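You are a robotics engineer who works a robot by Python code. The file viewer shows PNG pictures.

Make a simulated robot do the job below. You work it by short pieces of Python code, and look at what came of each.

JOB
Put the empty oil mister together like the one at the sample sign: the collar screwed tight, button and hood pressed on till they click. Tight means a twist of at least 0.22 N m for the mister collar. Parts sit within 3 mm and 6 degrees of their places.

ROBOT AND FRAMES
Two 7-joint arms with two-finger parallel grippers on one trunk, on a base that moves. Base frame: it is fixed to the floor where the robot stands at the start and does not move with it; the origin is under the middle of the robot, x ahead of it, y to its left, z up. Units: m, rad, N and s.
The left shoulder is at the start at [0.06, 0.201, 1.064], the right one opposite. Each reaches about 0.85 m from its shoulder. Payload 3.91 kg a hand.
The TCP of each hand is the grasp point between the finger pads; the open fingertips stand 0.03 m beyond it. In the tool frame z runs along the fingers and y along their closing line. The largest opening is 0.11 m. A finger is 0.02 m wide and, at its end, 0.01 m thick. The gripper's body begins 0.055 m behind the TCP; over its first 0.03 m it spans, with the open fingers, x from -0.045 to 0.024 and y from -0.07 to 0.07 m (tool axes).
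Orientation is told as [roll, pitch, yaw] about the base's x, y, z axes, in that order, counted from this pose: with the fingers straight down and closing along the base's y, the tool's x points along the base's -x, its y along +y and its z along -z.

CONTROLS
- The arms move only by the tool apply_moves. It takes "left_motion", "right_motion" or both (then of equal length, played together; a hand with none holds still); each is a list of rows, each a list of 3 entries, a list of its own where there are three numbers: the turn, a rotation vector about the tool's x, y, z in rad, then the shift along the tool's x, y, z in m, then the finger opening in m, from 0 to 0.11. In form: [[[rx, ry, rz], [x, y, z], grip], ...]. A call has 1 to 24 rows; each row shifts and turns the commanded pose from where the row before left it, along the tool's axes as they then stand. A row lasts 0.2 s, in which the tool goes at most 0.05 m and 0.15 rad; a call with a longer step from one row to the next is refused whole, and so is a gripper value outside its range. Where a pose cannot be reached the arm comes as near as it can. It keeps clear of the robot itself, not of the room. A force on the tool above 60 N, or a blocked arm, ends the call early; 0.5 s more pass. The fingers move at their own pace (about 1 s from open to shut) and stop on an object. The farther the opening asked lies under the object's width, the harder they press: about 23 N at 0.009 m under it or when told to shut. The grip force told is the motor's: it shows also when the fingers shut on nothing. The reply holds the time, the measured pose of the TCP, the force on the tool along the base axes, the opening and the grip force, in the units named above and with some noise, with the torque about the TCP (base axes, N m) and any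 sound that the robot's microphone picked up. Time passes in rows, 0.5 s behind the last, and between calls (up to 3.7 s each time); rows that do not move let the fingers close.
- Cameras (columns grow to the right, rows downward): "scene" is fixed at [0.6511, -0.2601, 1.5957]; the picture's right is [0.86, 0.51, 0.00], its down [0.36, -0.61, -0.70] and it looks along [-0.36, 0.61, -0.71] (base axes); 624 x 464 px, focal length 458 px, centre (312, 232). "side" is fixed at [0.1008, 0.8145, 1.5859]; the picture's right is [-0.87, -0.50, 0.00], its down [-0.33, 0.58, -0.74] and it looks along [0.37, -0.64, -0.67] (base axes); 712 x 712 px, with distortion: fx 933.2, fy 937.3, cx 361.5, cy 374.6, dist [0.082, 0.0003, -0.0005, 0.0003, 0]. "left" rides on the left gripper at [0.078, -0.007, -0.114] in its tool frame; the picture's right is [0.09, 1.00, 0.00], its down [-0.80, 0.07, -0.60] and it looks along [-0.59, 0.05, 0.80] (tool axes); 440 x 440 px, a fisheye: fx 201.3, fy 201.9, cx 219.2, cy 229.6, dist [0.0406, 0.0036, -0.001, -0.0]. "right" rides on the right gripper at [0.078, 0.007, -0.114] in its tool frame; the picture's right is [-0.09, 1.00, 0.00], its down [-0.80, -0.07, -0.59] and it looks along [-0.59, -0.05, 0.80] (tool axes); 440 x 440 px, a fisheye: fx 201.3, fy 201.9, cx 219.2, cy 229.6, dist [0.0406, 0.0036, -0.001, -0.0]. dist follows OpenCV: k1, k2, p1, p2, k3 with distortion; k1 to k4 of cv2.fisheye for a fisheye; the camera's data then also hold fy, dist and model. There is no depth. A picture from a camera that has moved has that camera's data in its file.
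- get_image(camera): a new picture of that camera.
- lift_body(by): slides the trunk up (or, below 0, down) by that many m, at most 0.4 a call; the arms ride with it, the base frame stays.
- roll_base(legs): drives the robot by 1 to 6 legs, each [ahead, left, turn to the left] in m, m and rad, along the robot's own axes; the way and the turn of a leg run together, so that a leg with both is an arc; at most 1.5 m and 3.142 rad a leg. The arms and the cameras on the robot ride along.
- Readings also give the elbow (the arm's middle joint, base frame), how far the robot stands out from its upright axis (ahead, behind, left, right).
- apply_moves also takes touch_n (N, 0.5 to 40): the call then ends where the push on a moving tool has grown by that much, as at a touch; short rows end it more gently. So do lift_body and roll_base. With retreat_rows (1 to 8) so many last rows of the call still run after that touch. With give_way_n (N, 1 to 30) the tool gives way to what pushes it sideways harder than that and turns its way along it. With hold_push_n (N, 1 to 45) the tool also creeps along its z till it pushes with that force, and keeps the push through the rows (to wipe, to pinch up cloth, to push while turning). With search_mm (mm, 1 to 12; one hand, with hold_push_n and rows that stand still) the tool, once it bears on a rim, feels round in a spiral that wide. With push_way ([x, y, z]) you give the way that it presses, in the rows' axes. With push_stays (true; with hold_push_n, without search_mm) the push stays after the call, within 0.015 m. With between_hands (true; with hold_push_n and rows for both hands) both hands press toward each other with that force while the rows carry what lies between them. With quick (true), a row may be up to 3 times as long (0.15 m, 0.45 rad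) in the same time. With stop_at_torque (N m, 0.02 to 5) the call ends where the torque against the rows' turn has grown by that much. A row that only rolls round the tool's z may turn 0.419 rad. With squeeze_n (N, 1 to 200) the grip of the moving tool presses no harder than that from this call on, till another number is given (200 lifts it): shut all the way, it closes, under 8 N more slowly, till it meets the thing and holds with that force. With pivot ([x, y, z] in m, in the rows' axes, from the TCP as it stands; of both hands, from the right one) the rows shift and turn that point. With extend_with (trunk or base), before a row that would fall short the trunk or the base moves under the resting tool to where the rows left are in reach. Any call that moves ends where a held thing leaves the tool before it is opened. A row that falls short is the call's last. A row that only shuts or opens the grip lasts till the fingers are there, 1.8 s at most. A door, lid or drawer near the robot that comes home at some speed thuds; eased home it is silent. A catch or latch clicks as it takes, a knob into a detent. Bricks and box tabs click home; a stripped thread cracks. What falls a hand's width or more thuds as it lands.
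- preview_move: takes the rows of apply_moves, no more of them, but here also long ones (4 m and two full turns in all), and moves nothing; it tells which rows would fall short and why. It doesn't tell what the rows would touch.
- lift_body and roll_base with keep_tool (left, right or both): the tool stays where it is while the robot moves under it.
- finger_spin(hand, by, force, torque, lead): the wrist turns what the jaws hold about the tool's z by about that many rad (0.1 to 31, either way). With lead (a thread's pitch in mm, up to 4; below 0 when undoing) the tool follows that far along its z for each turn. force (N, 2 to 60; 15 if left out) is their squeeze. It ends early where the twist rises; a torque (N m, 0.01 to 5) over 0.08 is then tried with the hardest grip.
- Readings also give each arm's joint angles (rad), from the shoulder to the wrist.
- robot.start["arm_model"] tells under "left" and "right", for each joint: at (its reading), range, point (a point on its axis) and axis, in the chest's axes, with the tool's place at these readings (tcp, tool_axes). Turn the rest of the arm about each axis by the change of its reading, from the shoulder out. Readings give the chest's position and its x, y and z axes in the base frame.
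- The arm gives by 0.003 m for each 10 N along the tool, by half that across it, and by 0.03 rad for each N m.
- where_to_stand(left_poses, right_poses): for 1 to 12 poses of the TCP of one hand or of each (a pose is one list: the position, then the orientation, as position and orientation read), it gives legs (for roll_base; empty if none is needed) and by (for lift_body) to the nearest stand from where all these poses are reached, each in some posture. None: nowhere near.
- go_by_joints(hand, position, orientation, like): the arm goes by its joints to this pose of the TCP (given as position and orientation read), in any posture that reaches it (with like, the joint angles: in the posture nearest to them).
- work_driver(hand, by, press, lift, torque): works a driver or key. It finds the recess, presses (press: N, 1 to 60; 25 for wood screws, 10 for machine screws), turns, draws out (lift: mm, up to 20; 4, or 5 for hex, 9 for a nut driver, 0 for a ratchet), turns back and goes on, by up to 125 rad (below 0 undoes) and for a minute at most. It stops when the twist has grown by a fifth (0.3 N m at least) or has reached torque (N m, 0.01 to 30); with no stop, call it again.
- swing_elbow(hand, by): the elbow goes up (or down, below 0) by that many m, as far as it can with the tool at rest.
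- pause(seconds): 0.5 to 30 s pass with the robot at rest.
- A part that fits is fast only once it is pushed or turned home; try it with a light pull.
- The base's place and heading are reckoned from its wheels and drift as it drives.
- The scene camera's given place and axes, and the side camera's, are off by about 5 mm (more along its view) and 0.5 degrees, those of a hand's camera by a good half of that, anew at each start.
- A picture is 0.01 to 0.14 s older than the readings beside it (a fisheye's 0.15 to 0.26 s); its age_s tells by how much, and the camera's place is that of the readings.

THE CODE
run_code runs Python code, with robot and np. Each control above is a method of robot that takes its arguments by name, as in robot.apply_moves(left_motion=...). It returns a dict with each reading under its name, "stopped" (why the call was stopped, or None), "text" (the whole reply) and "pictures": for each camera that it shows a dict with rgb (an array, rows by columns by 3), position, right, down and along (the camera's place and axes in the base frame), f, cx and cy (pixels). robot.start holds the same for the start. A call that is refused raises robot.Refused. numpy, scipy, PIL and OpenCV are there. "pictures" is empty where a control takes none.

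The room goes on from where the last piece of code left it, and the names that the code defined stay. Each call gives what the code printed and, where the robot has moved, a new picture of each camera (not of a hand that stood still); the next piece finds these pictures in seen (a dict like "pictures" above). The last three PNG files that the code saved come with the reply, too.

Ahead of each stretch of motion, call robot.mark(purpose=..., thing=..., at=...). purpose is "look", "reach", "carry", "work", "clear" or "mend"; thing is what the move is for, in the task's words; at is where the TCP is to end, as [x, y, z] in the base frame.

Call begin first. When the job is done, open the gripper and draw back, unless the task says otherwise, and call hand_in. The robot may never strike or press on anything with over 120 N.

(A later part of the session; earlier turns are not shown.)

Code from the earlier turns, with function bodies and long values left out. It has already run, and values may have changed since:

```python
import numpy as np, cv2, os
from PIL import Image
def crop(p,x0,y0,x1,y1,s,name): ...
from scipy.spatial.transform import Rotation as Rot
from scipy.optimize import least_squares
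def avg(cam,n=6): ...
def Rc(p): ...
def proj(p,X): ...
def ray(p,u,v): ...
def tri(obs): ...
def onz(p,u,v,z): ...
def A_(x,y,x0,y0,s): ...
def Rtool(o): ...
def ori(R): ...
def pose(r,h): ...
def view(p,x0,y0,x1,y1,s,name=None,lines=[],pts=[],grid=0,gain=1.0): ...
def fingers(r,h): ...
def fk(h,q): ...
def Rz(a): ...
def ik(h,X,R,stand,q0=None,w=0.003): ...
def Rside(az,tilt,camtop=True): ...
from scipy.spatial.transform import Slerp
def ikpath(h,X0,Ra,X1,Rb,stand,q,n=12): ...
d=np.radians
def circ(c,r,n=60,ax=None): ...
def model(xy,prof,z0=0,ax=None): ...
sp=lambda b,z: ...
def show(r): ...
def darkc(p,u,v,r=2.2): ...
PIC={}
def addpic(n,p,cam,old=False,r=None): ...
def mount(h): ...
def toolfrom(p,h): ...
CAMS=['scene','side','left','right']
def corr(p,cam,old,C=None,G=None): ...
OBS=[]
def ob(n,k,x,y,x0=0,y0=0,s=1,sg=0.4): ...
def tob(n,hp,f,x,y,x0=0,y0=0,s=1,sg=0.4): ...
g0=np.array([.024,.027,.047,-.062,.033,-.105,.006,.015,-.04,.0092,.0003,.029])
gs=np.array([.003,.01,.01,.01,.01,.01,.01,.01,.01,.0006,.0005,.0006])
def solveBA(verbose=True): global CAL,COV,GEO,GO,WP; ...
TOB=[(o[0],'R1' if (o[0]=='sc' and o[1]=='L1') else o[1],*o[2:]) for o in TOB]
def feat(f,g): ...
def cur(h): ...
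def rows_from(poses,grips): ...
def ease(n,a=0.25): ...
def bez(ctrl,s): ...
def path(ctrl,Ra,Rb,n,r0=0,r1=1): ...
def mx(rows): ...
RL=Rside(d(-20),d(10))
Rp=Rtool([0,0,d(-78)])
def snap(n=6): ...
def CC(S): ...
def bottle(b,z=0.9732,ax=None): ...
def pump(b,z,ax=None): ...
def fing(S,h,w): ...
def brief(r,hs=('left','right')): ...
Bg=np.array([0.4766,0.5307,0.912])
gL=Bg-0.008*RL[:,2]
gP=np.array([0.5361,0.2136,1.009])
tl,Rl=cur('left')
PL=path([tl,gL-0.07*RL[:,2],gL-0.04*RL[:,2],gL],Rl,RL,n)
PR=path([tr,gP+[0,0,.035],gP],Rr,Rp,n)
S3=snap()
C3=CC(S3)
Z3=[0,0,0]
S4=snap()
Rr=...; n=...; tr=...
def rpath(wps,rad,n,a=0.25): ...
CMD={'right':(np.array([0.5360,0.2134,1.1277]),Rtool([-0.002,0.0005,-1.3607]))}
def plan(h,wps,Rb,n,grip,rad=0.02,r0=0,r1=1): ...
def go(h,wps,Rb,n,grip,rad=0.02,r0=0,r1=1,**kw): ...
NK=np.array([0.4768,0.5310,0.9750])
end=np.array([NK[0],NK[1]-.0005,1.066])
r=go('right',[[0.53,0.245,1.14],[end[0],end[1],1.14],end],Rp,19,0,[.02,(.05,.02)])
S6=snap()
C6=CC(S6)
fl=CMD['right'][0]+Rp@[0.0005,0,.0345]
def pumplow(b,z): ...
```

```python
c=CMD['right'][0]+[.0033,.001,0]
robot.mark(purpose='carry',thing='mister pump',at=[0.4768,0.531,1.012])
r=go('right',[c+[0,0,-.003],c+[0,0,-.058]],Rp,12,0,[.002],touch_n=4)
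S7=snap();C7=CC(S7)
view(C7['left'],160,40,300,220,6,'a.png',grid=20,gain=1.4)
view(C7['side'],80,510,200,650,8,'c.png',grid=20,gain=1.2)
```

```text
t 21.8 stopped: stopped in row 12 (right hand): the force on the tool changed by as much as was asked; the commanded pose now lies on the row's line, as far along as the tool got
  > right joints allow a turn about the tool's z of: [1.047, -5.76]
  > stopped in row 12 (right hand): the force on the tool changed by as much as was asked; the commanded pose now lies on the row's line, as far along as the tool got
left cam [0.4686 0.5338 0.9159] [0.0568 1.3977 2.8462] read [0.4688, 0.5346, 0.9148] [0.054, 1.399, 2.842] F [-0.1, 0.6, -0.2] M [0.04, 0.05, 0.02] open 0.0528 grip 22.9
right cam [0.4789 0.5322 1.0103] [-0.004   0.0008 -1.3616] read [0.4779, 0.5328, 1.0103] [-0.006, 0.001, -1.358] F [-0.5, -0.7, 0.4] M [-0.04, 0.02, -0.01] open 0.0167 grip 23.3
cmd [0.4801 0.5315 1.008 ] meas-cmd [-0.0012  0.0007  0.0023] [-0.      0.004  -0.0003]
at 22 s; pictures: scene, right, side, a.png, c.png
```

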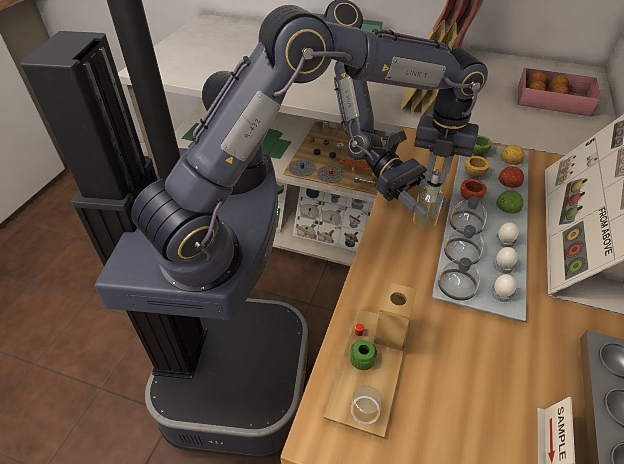

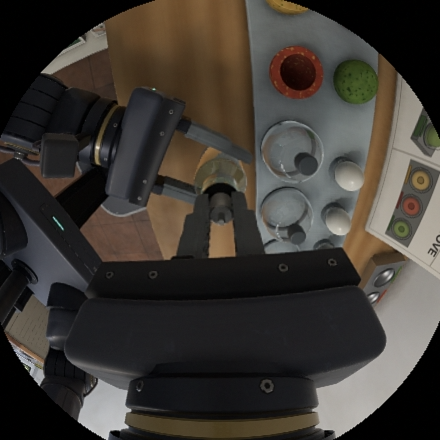

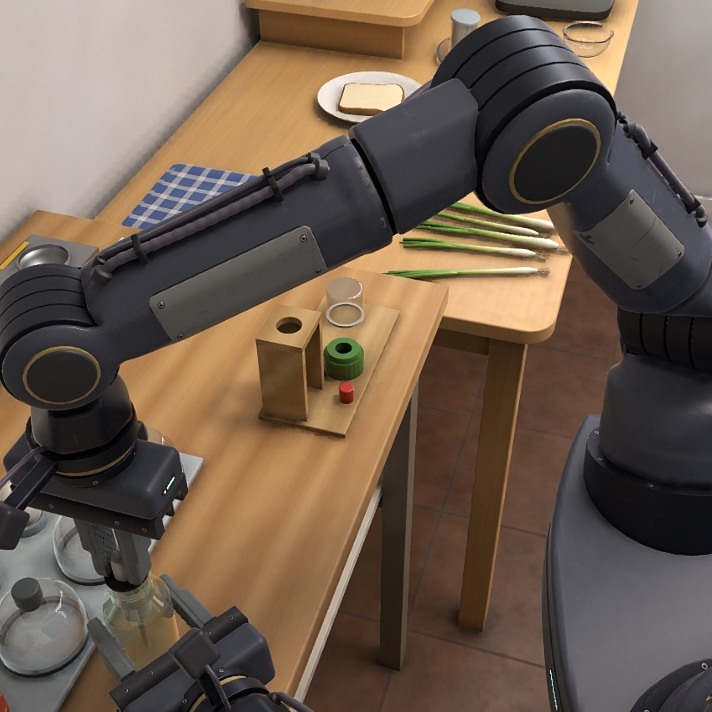

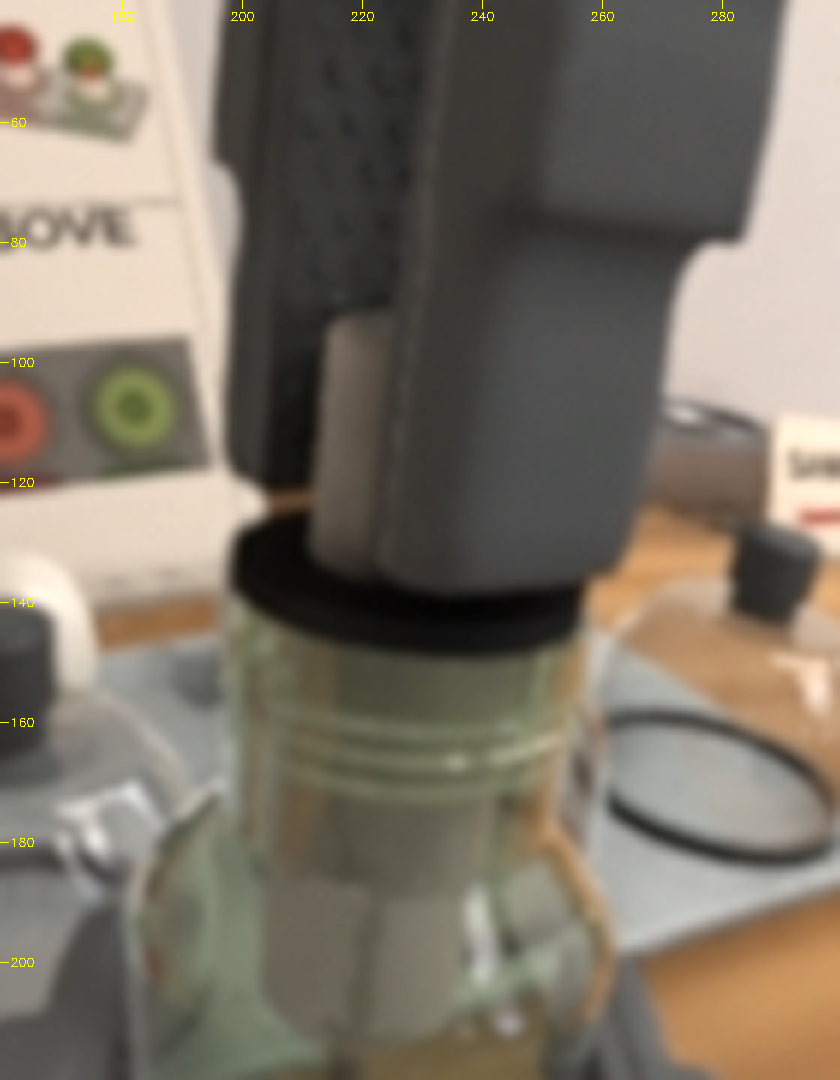

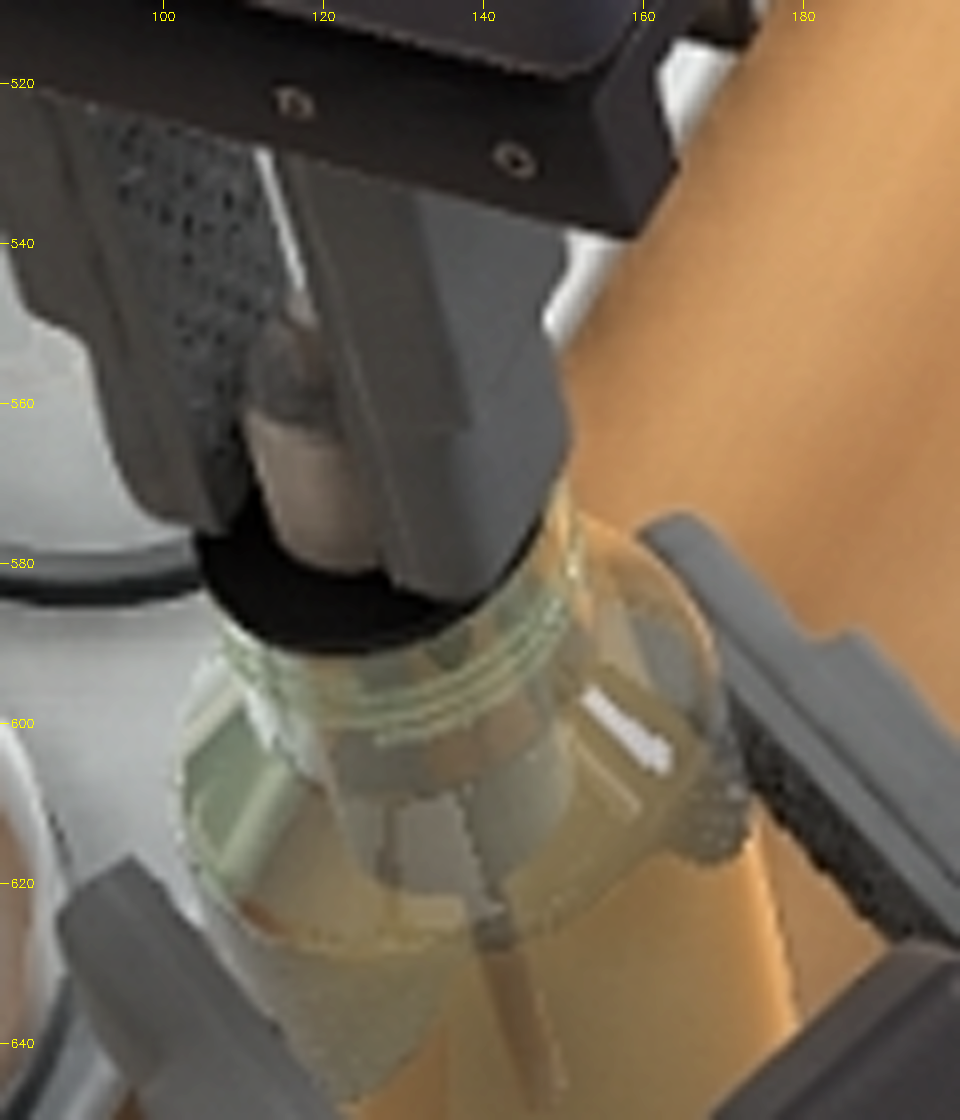

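```python
CMD['right']=(CMD['right'][0]+[0,0,.0005],CMD['right'][1])
robot.mark(purpose='clear',thing='mister pump',at=[0.478,0.531,1.01])
r=robot.apply_moves(right_motion=[[Z3,Z3,0.032]])
c=CMD['right'][0];preC=np.array([0.5152,0.1422,0.94])
robot.mark(purpose='reach',thing='mister collar',at=preC.tolist())
Rc_=Rtool([0,0,d(-77)])
r=go('right',[[c[0],c[1],1.075],[preC[0],preC[1],1.06],preC],Rc_,21,np.minimum(.066,np.linspace(.034,.1,21)),[(.025,.04),(.04,.04)])
S8=snap();C8=CC(S8)
def collar(b,z,ax=None): return model(b,[(0,.0097),(0,.0188),(-.008,.023),(-.0295,.023)],z,ax)
def screws(S,h):
    t,R=toolfrom(S[h],h);return [t+R@feat(('rail',s,j),GEO) for j in(-2,-1,1,2) for s in(1,-1)]
view(C8['side'],280,240,410,410,7,'a.png',fing(S8,'right',.066)+collar(WP['collar'],.8962),pts=screws(S8,'right'),gain=1.3)
view(C8['scene'],320,280,410,380,10,'b.png',fing(S8,'right',.066)+collar(WP['collar'],.8962),pts=screws(S8,'right'),gain=1.3)
a=view(C8['left'],180,50,280,190,7,None,pump(NK,.9775),grid=20,gain=1.4);b=view(C8['side'],95,535,165,633,10,None,pump(NK,.9775),grid=20,gain=1.2)
Image.fromarray(np.hstack([a,b])).save('c.png')
```

```text
t 28.4 stopped: None
  > right joints allow a turn about the tool's z of: [2.443, -5.061]
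left cam [0.4707 0.5326 0.9153] [0.0486 1.3991 2.8373] read [0.4688, 0.5333, 0.916] [0.051, 1.398, 2.838] F [0.4, 0.3, -0.5] M [0.03, 0.01, 0.0] open 0.0528 grip 22.8
right cam [0.5149 0.1422 0.9403] [-0.004  -0.0024 -1.3446] read [0.5139, 0.1412, 0.9437] [-0.004, -0.001, -1.346] F [0.7, -0.7, -0.8] M [0.02, 0.03, 0.03] open 0.0666 grip 0.0
cmd [0.5152 0.1422 0.94  ] meas-cmd [-0.0003 -0.      0.0003] [-0.0032  0.0034 -0.0008]
at 28 s; pictures: scene, right, side, a.png, b.png, c.png
```

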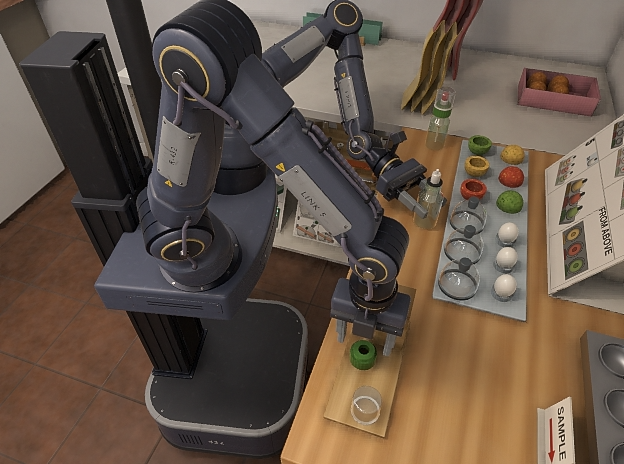

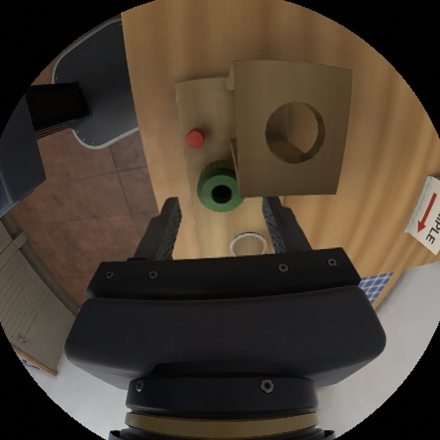

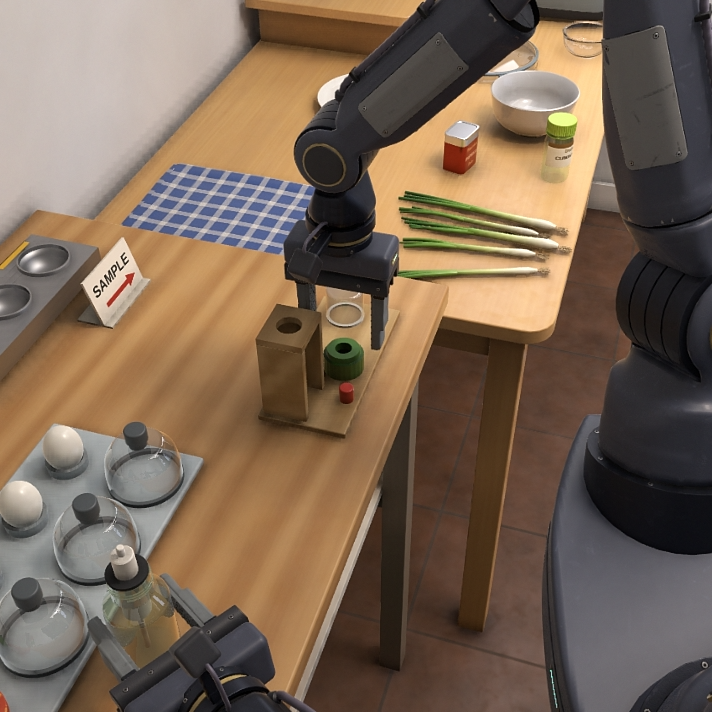

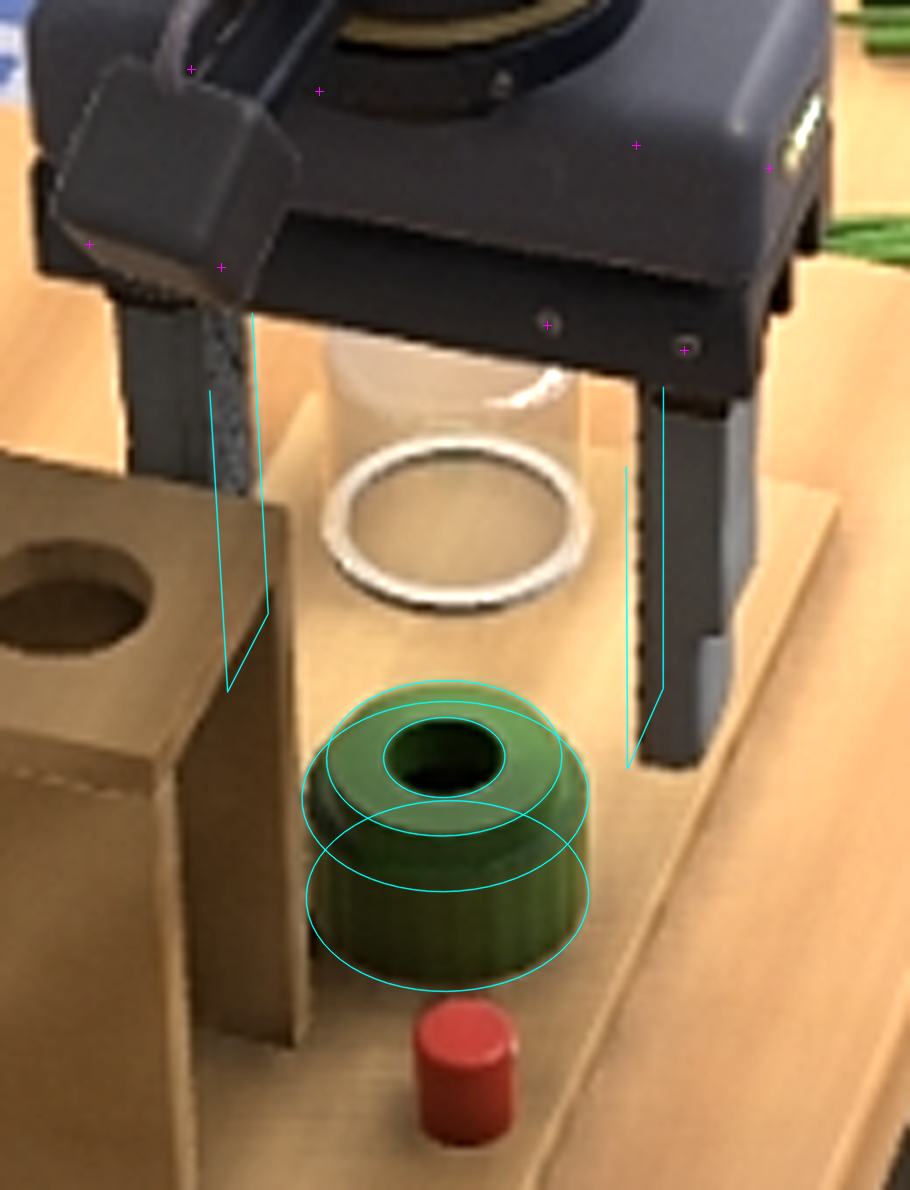

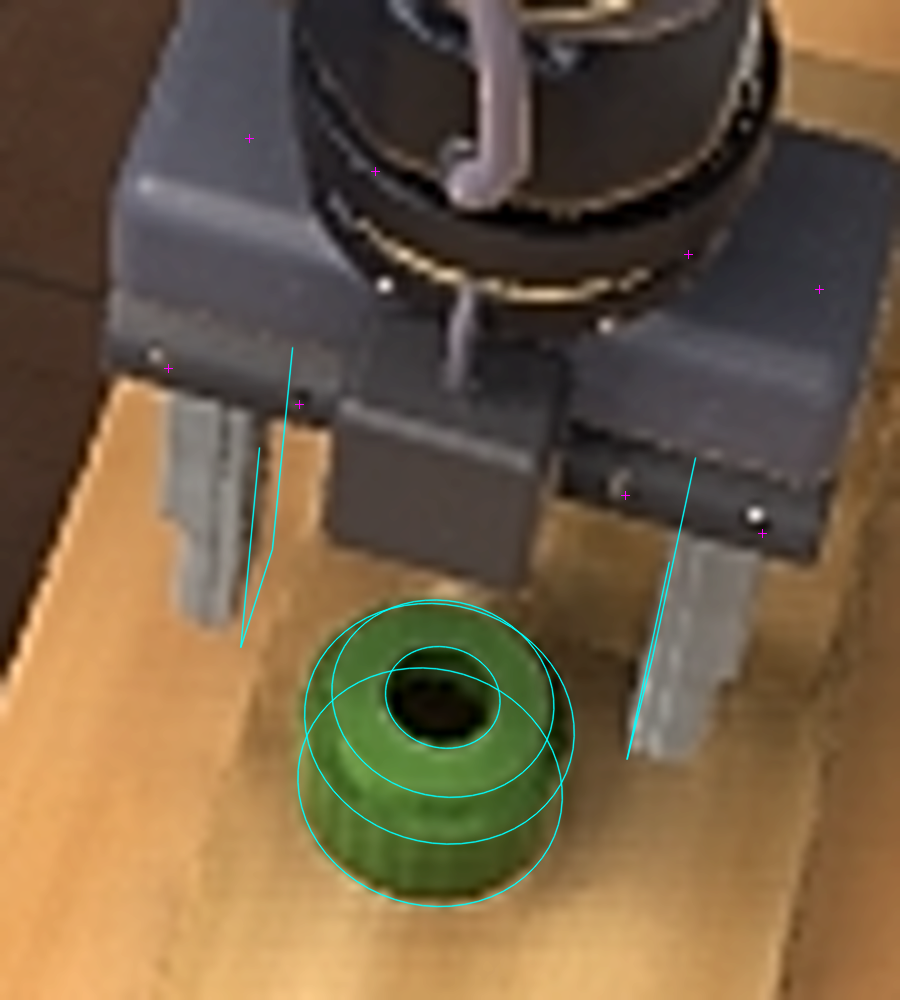

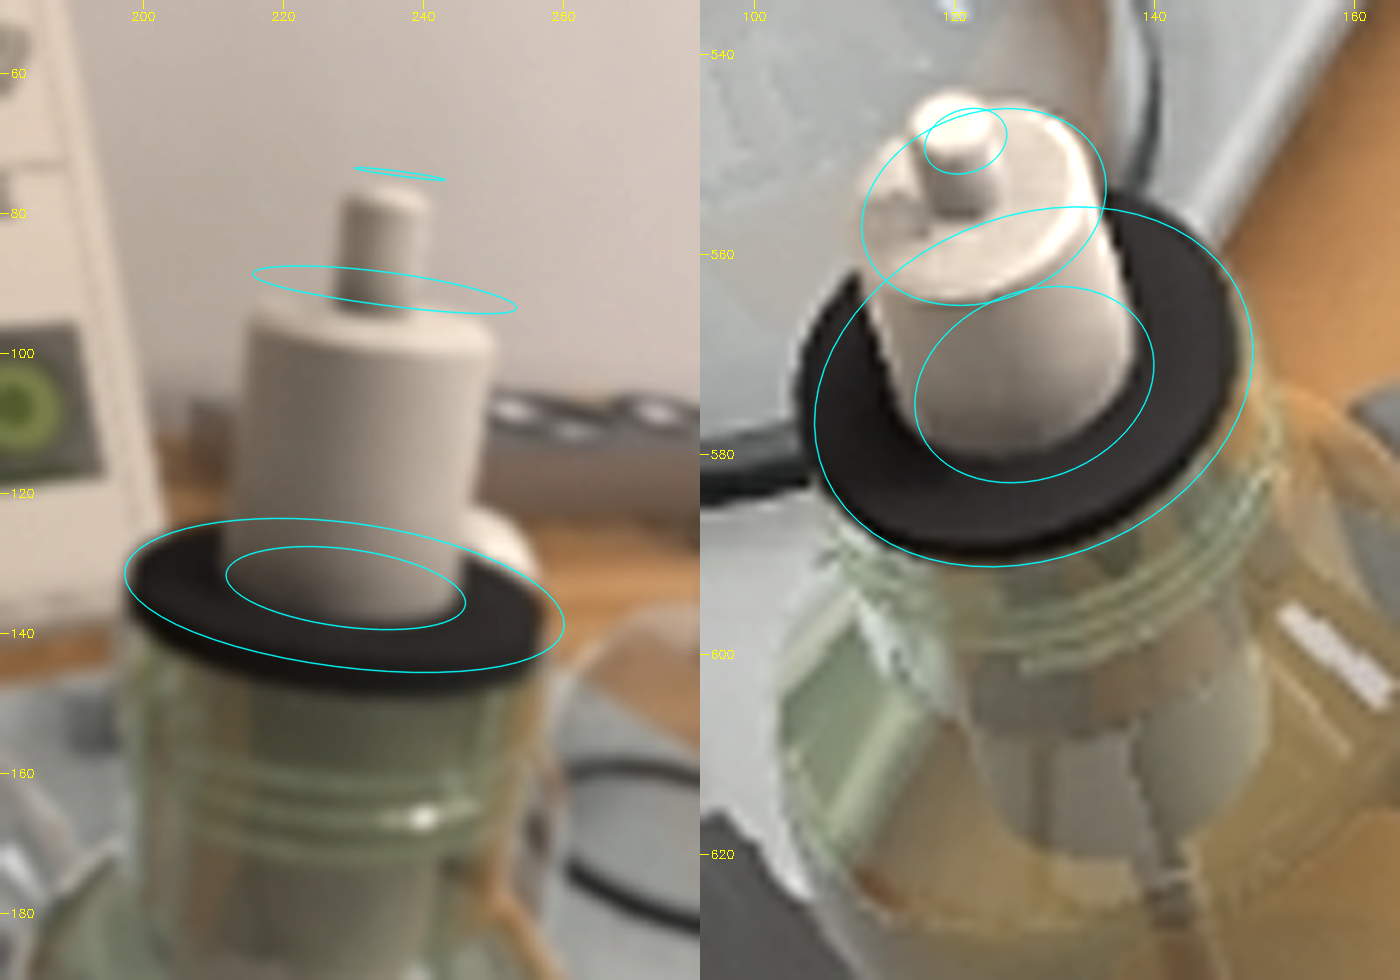

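```python
view(C8['right'],170,50,360,260,5,'a.png',collar(WP['collar'],.8962),pts=WP.values(),gain=1.5,grid=20)
def toolcam(p,h):
    m,M=mount(h);q=dict(p);q.update(position=m,right=M[0],down=M[1],along=M[2]);return corr(q,h,False)
T8=toolcam(S8['right'],'right')
view(C8['right'],185,150,255,220,14,'b.png',collar(WP['collar'],.8962),gain=1.8,grid=10)
print(onz(T8,221.3,193.5,0.0415),onz(T8,221.3,193.5,0.0455))
```

```text
[0.0025 0.0007 0.0415] [0.0006 0.0005 0.0455]
at 28 s; pictures: a.png, b.png
```

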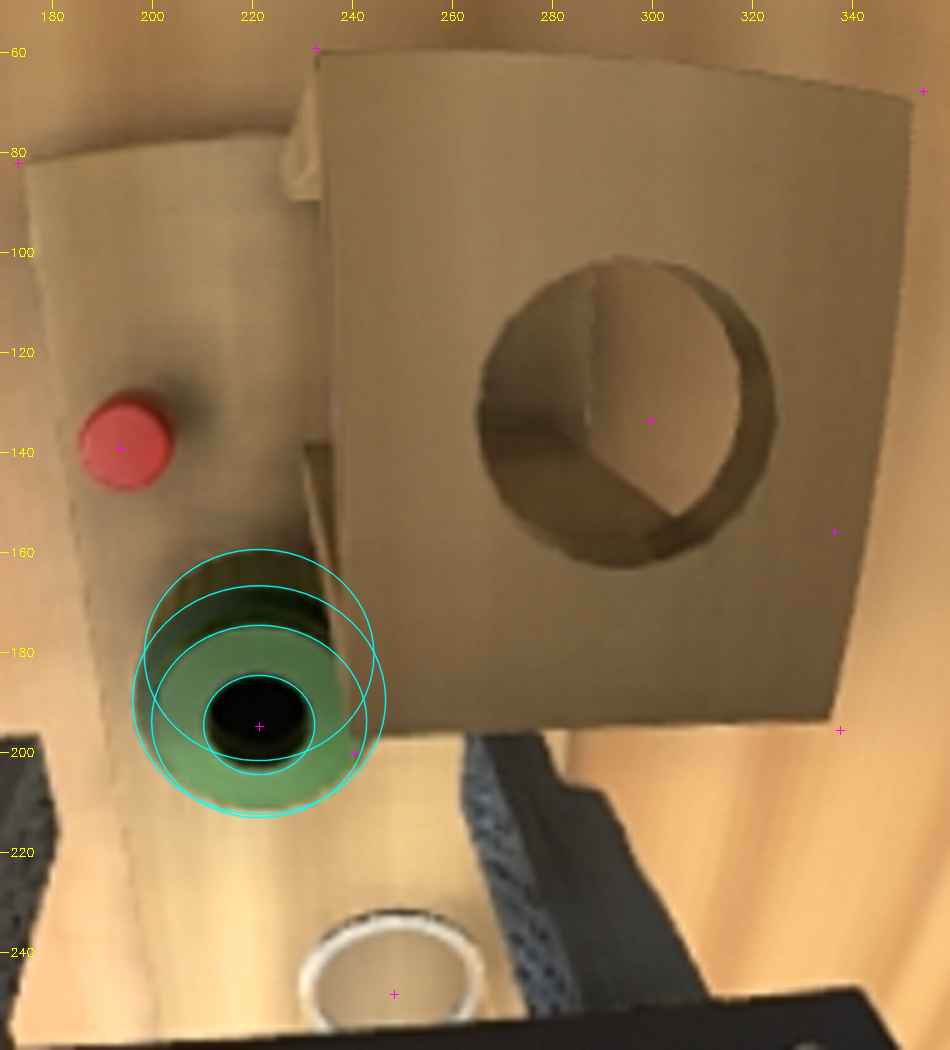

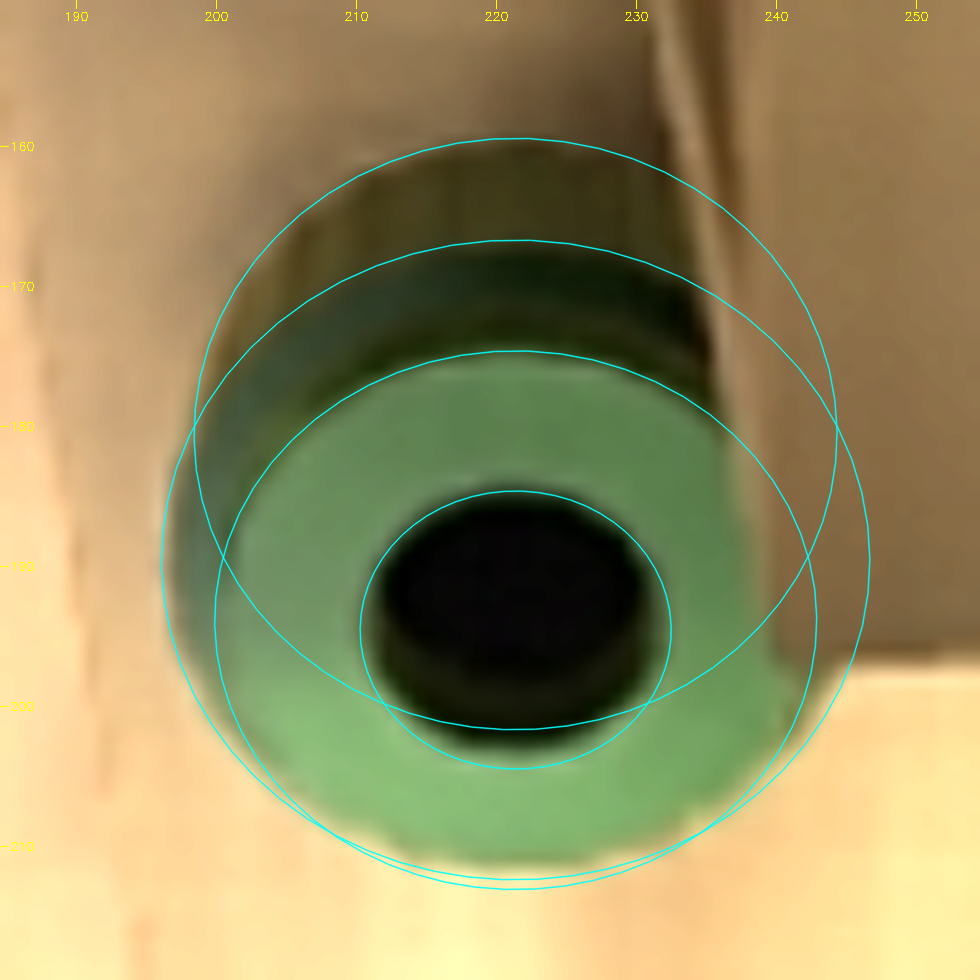

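```python
def solveBA(verbose=True):
    global CAL,GO,GEO,WP,NZ,TPS
    keys=sorted({o[1] for o in OBS})
    X0=[WP[k] if k in WP else tri([(corr(*PIC[o[0]][:3]),o[2],o[3]) for o in OBS if o[1]==k])[0] for k in keys]
    hp=[n for n in PIC if PIC[n][1] in('left','right')];K=39+3*len(keys)
    def unpack(x): return {c:x[6*i:6*i+6] for i,c in enumerate(CAMS)},x[24:27],x[27:39],{k:x[39+3*i:42+3*i] for i,k in enumerate(keys)},{n:x[K+6*i:K+6+6*i] for i,n in enumerate(hp)}
    T0={n:toolfrom(PIC[n][0],PIC[n][1]) for n in hp};MT={h:mount(h) for h in('left','right')};Z={c:np.zeros(6) for c in CAMS}
    def build(x):
        C,G,g,Wp,N=unpack(x);base={}
        for n,v in PIC.items():
            if n in N:
                t=T0[n][0]+N[n][:3];R=Rot.from_rotvec(N[n][3:]).as_matrix()@T0[n][1];m,M=MT[v[1]];A=M@R.T
                base[n]=dict(v[0],position=t+R@m,right=A[0],down=A[1],along=A[2])
            else: base[n]=v[0]
        PC={n:corr(base[n],v[1],v[2],C,G) for n,v in PIC.items()}
        TP={n:toolfrom(corr(base[n],PIC[n][1],PIC[n][2],Z,G),PIC[n][1]) for n in hp}
        return C,G,g,Wp,N,PC,TP
    def f(x):
        C,G,g,Wp,N,PC,TP=build(x);res=[]
        for n,k,u,v,s in OBS: res.append((proj(PC[n],Wp[k])[0]-[u,v])/s)
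        for n,h,ft,u,v,s in TOB:
            t,R=TP[h];res.append((proj(PC[n],t+R@feat(ft,g))[0]-[u,v])/s)
        for c in CAMS: res.append(C[c]/(np.array([.004,.004,.007,.007,.007,.007]) if c in CAMS[:2] else np.array([.002,.002,.004,.004,.004,.004])))
        res.append(G/[.015,.015,.03]);res.append((g-g0)/gs)
        for n in hp: res.append(N[n]/[.0013,.0013,.0015,.002,.002,.002])
        return np.concatenate(res)
    s=least_squares(f,np.r_[np.ravel([CAL[c] for c in CAMS]),GO,GEO,np.ravel(X0),np.zeros(6*len(hp))],x_scale=0.001,loss='soft_l1',f_scale=2,max_nfev=15)
    CAL,GO,GEO,WP,NZ,PC,TPS=build(s.x);E=unpack(np.sqrt(np.diag(np.linalg.inv(s.jac.T@s.jac))))
    if verbose:
        print('rms',np.sqrt(np.mean(s.fun**2)))
        for c in CAMS: print(c,CAL[c],E[0][c])
        print('odo',GO,E[1]);print('geo',GEO)
        for k in keys: print(k,WP[k],E[3][k])
        for n in hp: print(n,NZ[n],TPS[n][0])
        rr=s.fun[:2*(len(OBS)+len(TOB))].reshape(-1,2)
        for o,e in zip(OBS+TOB,rr):
            if np.abs(e).max()>2.2: print('big',o[:3],e.round(1))
OBS=[o for o in OBS if not(o[0]=='R1' and o[1]=='stem')]
for n,S,h in[('R3',S3,'right'),('L3',S3,'left'),('R7',S7,'right'),('R8',S8,'right'),('L8',S8,'left')]: addpic(n,S[h],h)
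for k,q in {'stem':(441,560),'flange':(443,369),'button':(76,218),'st1':(133,97)}.items(): ob('R3',k,*q,170,160,9,.45)
for j,q in zip((1,-1,-2),[(66,26),(516,109),(703,146)]): tob('sd','R3',('rail',1,j),*q,240,250,9,.3)
for j,q in zip((-1,-2),[(294,103),(514,160)]): tob('sd','R7',('rail',1,j),*q,80,510,8,.3)
for j,q in zip((-1,-2),[(550,323),(687,347)]): tob('sd','R8',('rail',1,j),*q,280,240,7,.35)
for j,q in zip((-2,1,2),[(160,359),(623,485),(758,520)]): tob('sc','R8',('rail',-1,j),*q,320,280,10,.5)
for k,q in {'button':(126,446),'tray2':(23,164),'st1':(316,52),'st2':(914,100),'st3':(350,738),'st4':(832,719)}.items(): ob('R8',k,*q,170,50,5,.45)
ob('R8','collar',513,617,185,150,14,.3)
ob('L3','neck2',483,188,130,100,5,.8);ob('L3','eggc',917,399,130,100,5,.8)
ob('L8','stem2',386,190,180,50,7,.6);ob('sd','stem2',952-700,122,95,535,10,.4)
ob('L8','fl2',338,582,180,50,7,.7);ob('sd','fl2',1016-700,364,95,535,10,.4)
solveBA()
t,R=TPS['R8'];print('collar in tool',R.T@(WP['collar']-t),ori(R))
```

```text
rms 0.51981111058594
scene [ 0.0007  0.0015  0.0051 -0.004  -0.0077 -0.0037] [0.002  0.002  0.0021 0.0026 0.0026 0.0019]
side [-0.0002 -0.0018  0.008  -0.0062 -0.0006  0.0049] [0.0016 0.0015 0.002  0.0016 0.0018 0.0019]
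left [ 0.0004 -0.0022 -0.0006 -0.0048 -0.0004 -0.0018] [0.0002 0.0005 0.0006 0.002  0.0015 0.0015]
right [-0.0006 -0.0008 -0.0006 -0.0021 -0.0032 -0.0019] [0.0002 0.0004 0.0006 0.0016 0.0014 0.0014]
odo [0.0007 0.0065 0.0036] [0.0013 0.0016 0.0027]
geo [ 0.0229  0.025   0.0457 -0.0641  0.0318 -0.1057  0.0054  0.0165 -0.0493  0.0094 -0.004   0.0287]
button [0.4868 0.1849 0.8846] [0.0007 0.0008 0.0011]
collar [0.5155 0.1422 0.8958] [0.0007 0.0009 0.0012]
eggc [0.5708 0.3331 0.8669] [0.0011 0.0011 0.0014]
fl2 [0.4795 0.5302 0.9765] [0.0018 0.0013 0.0022]
flange [0.5366 0.2138 0.9743] [0.0007 0.0008 0.001 ]
hoodb [0.5617 0.0606 0.8684] [0.0009 0.001  0.0013]
hoodt [0.5617 0.0604 0.9077] [0.0009 0.001  0.0012]
neck [0.4234 0.5394 0.9725] [0.0009 0.0007 0.0013]
neck2 [0.477  0.5307 0.9738] [0.0013 0.0009 0.0013]
st1 [0.5062 0.2364 0.9712] [0.0006 0.0007 0.001 ]
st2 [0.5545 0.2473 0.971 ] [0.0007 0.0007 0.001 ]
st3 [0.5189 0.1784 0.9702] [0.0007 0.0009 0.0012]
st4 [0.5675 0.1896 0.9707] [0.0008 0.0008 0.0011]
stem [0.5365 0.2135 1.0047] [0.0007 0.0008 0.001 ]
stem2 [0.4795 0.5301 1.0065] [0.0014 0.0011 0.0016]
tray1 [0.5092 0.0187 0.8658] [0.0009 0.0011 0.0013]
tray2 [0.4619 0.2309 0.8658] [0.0007 0.0007 0.0011]
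L0 [ 0.0006  0.0008  0.0004  0.0011 -0.0003  0.0004] [0.2634 0.3676 1.2382]
R0 [-0.0008 -0.0005 -0.0003 -0.      0.0002 -0.0002] [0.3062 0.0549 1.2187]
L1 [ 0.     -0.0005  0.0005 -0.0008 -0.0005 -0.0005] [0.1153 0.6946 1.2373]
R1 [-0.     -0.0004 -0.0009 -0.0018  0.     -0.0005] [0.286  0.43   1.2179]
L2 [-0.     -0.     -0.0005 -0.0001  0.      0.    ] [0.3487 0.5663 0.927 ]
R2 [ 0.0003  0.0005 -0.0004  0.0004  0.0007  0.0012] [0.5348 0.2142 1.0608]
R3 [-0.      0.001   0.0004 -0.      0.0001 -0.0002] [0.538  0.2143 1.0073]
L3 [-0.0005 -0.0003 -0.0001  0.0005  0.0003 -0.0003] [0.4689 0.5325 0.9147]
R7 [ 0.0004 -0.      0.0004  0.      0.0001  0.    ] [0.4792 0.5322 1.0106]
R8 [ 0.0001 -0.      0.001  -0.0004 -0.0011 -0.0007] [0.5149 0.1422 0.9413]
L8 [-0.0003 -0.0003 -0.      0.0002 -0.0001 -0.    ] [0.4704 0.5323 0.9152]
collar in tool [0.     0.0007 0.0455] [-0.003  -0.003  -1.3454]
at 28 s; pictures: none, as the robot has not moved
```

```python
CMD['right']=(np.array([0.5149,0.1422,0.9413]),Rtool([-0.003,-0.002,-1.3450]))
gC=np.array([0.5155,0.1422,0.9025])
robot.mark(purpose='reach',thing='mister collar',at=gC.tolist())
poses,rows=plan('right',[gC],Rc_,5,[.066,.066,.063,.06,.056])
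r=robot.apply_moves(right_motion=rows+[[Z3,Z3,0.0]]);CMD['right']=poses[-1];brief(r)
S9=snap();T9=toolcam(S9['right'],'right')
def collarT(x,y,z): return [circ([x,y,z+dz],rr) for dz,rr in[(0,.0093),(0,.0185),(.008,.023),(.0295,.023)]]
view(T9,175,160,270,260,10,'a.png',collarT(0,0,.0067),gain=1.8,grid=10)
```

```text
t 31.1 stopped: None
  > right joints allow a turn about the tool's z of: [2.443, -5.236]
left cam [0.4706 0.5326 0.9153] [0.048  1.3993 2.8368] read [0.4687, 0.5334, 0.916] [0.048, 1.399, 2.838] F [-0.6, 0.4, -0.1] M [-0.03, 0.0, -0.02] open 0.0528 grip 23.0
right cam [0.5147 0.1423 0.9055] [-0.0011 -0.0025 -1.3456] read [0.5143, 0.1412, 0.9052] [0.0, -0.004, -1.343] F [0.7, 0.0, 2.1] M [0.05, 0.0, -0.01] open 0.0444 grip 22.8
at 31 s; pictures: scene, right, side, a.png
```

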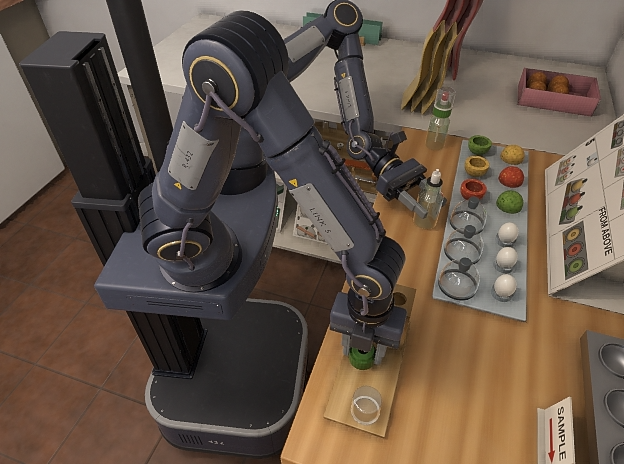

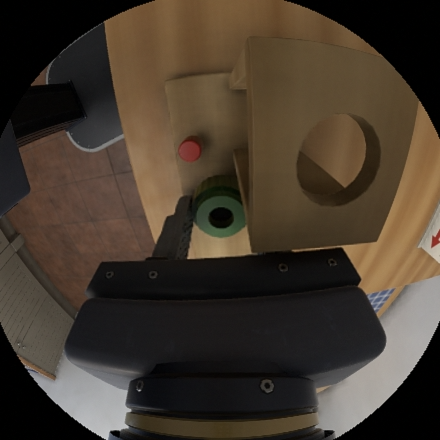

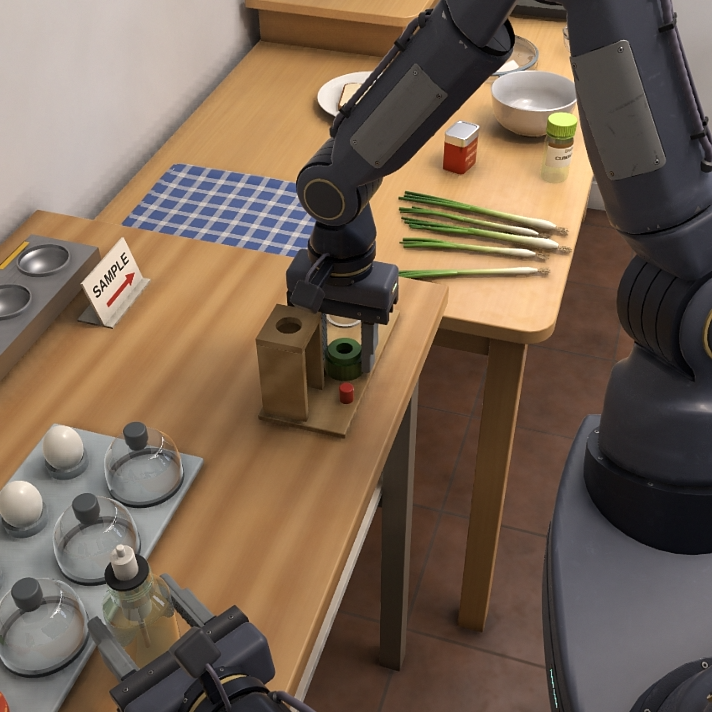

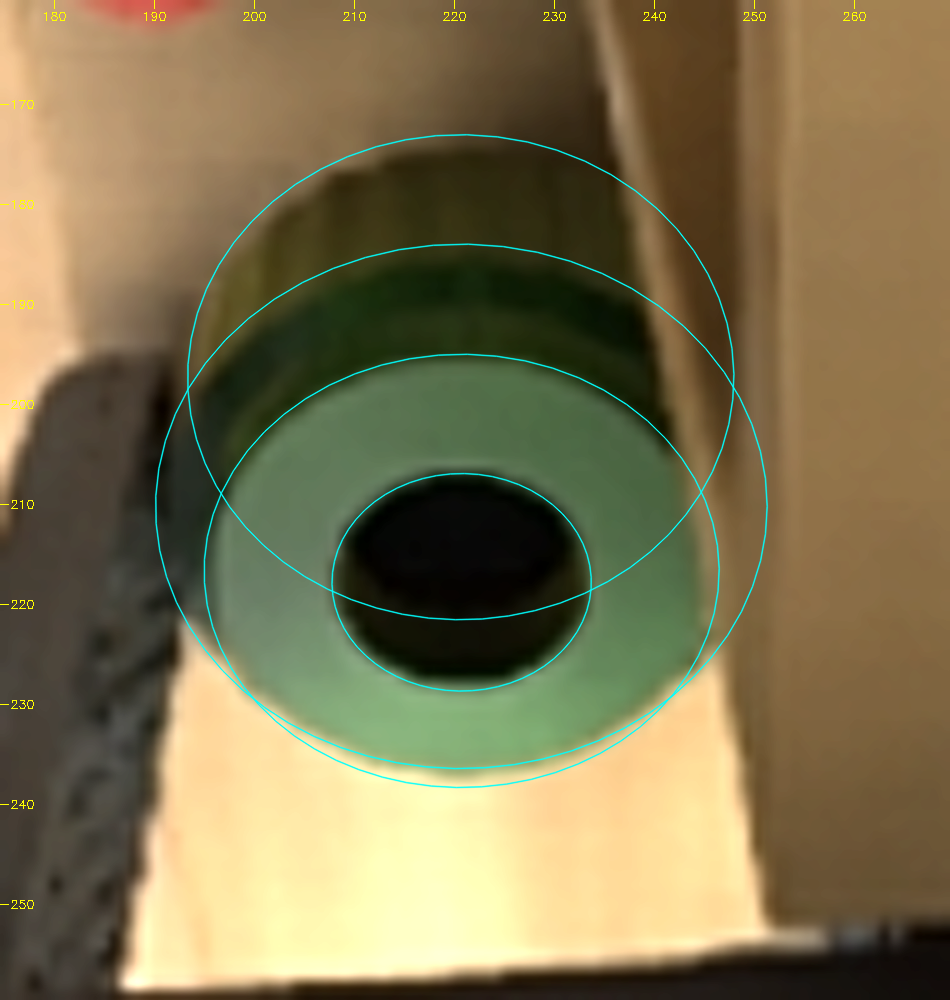

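```python
def plan2(h,wps,Rb,n,grip,rad,k0,k1,a=0.15):
    t0,Ra=CMD[h];Pp,s=rpath([t0]+list(wps),rad,n,a);sl=Slerp([0,1],Rot.from_matrix([Ra,Rb]))
    u=np.r_[np.zeros(k0),ease(k1-k0,0.1),np.ones(n-k1)]
    poses=[(p,sl(x).as_matrix()) for p,x in zip(Pp,u)]
    return poses,rows_from(poses,grip if hasattr(grip,'__len__') else [grip]*n)
c=CMD['right'][0];endC=np.array([0.480,0.5296,1.023]);Rb=Rtool([0,0,d(52)])
poses,rows=plan2('right',[[c[0],c[1],1.055],[endC[0],endC[1],1.085],endC],Rb,24,0,[(.035,.04),(.05,.028)],6,23)
print(mx(rows))
for t,R in poses[:10]:print(t,np.degrees(ori(R)[2]))
pv=robot.preview_move(right_motion=rows)['text'];print(pv)
```

```text
(np.float64(0.1417070362689216), np.float64(0.026956802735896564))
[0.5155 0.1422 0.9025] -77.00000000000001
[0.5155 0.1422 0.9103] -77.00000000000001
[0.5155 0.1422 0.9256] -77.00000000000001
[0.5155 0.1422 0.9483] -77.00000000000001
[0.5155 0.1422 0.9753] -77.00000000000001
[0.5155 0.1422 1.0022] -77.00000000000001
[0.5154 0.143  1.0291] -77.00000000000001
[0.5141 0.1573 1.051 ] -73.39411329137357
[0.5118 0.1829 1.0582] -65.2748981858571
[0.5093 0.2096 1.0602] -57.15568308034063
every row is in reach
at 31 s; pictures: scene, side
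```

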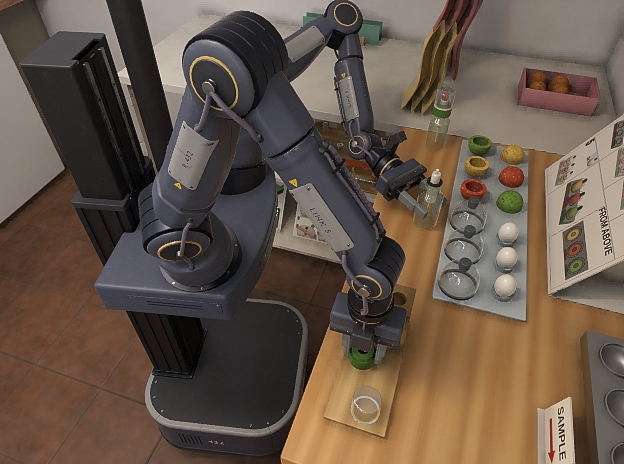

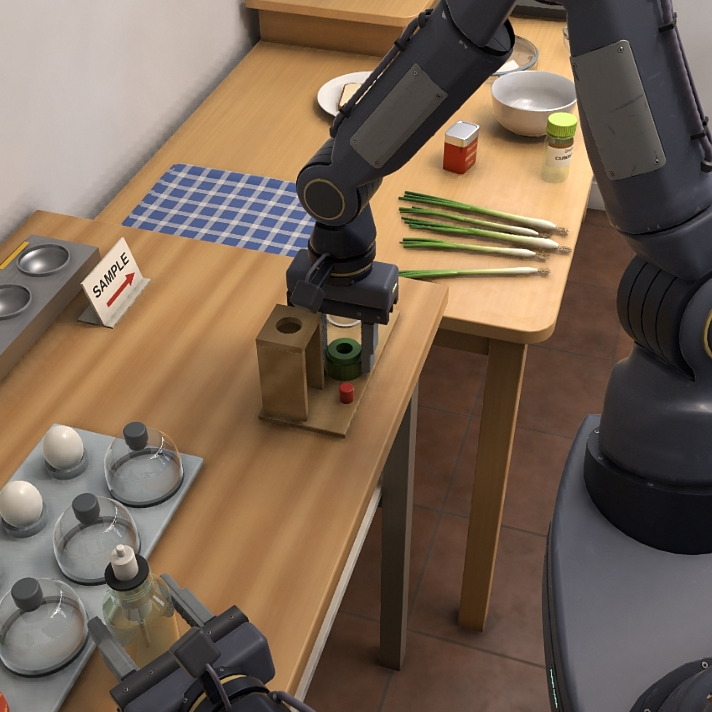

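```python
robot.mark(purpose='carry',thing='mister collar',at=endC.tolist())
r=robot.apply_moves(right_motion=rows);CMD['right']=poses[-1];brief(r)
S10=snap();C10=CC(S10);T10=toolcam(S10['right'],'right')
def collarT(x,y,z): return [circ([x,y,z+dz],rr) for dz,rr in[(0,.009),(0,.018),(.008,.0223),(.0295,.0223)]]
def collar(b,z,ax=None): return model(b,[(0,.018),(-.008,.0223),(-.0295,.0223)],z,ax)
AX=np.array([.4795,.5301])
t,R=toolfrom(S10['right'],'right')
view(C10['right'],175,140,270,250,10,'a.png',pump(AX,.9765)[:2]+bottle(AX,.974)[3:]+[(l@R.T+t,(255,255,0)) for l in collarT(-.0005,0,.008)[:2]],gain=1.8,grid=10)
view(C10['left'],160,30,310,200,6,'b.png',pump(AX,.9765)[3:]+[(l,(255,255,0)) for l in collar(AX,t[2]-.008)],gain=1.5,grid=10)
view(C10['side'],70,500,190,640,7,'c.png',pump(AX,.9765)[3:]+[(l,(255,255,0)) for l in collar(AX,t[2]-.008)],gain=1.5,grid=10)
```

```text
t 36.9 stopped: None
  > right joints allow a turn about the tool's z of: [3.316, -3.491]
left cam [0.4688 0.5343 0.9158] [0.0471 1.3981 2.8374] read [0.4682, 0.5338, 0.9155] [0.05, 1.402, 2.842] F [-0.3, 0.1, 0.4] M [0.04, 0.0, -0.02] open 0.0528 grip 22.5
right cam [0.4769 0.5326 1.0257] [-0.0045 -0.0007  0.9047] read [0.4752, 0.5313, 1.0253] [-0.003, 0.001, 0.907] F [-0.7, 0.8, -0.2] M [0.0, 0.01, 0.01] open 0.0444 grip 23.1
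at 37 s; pictures: scene, right, side, a.png, b.png, c.png
```

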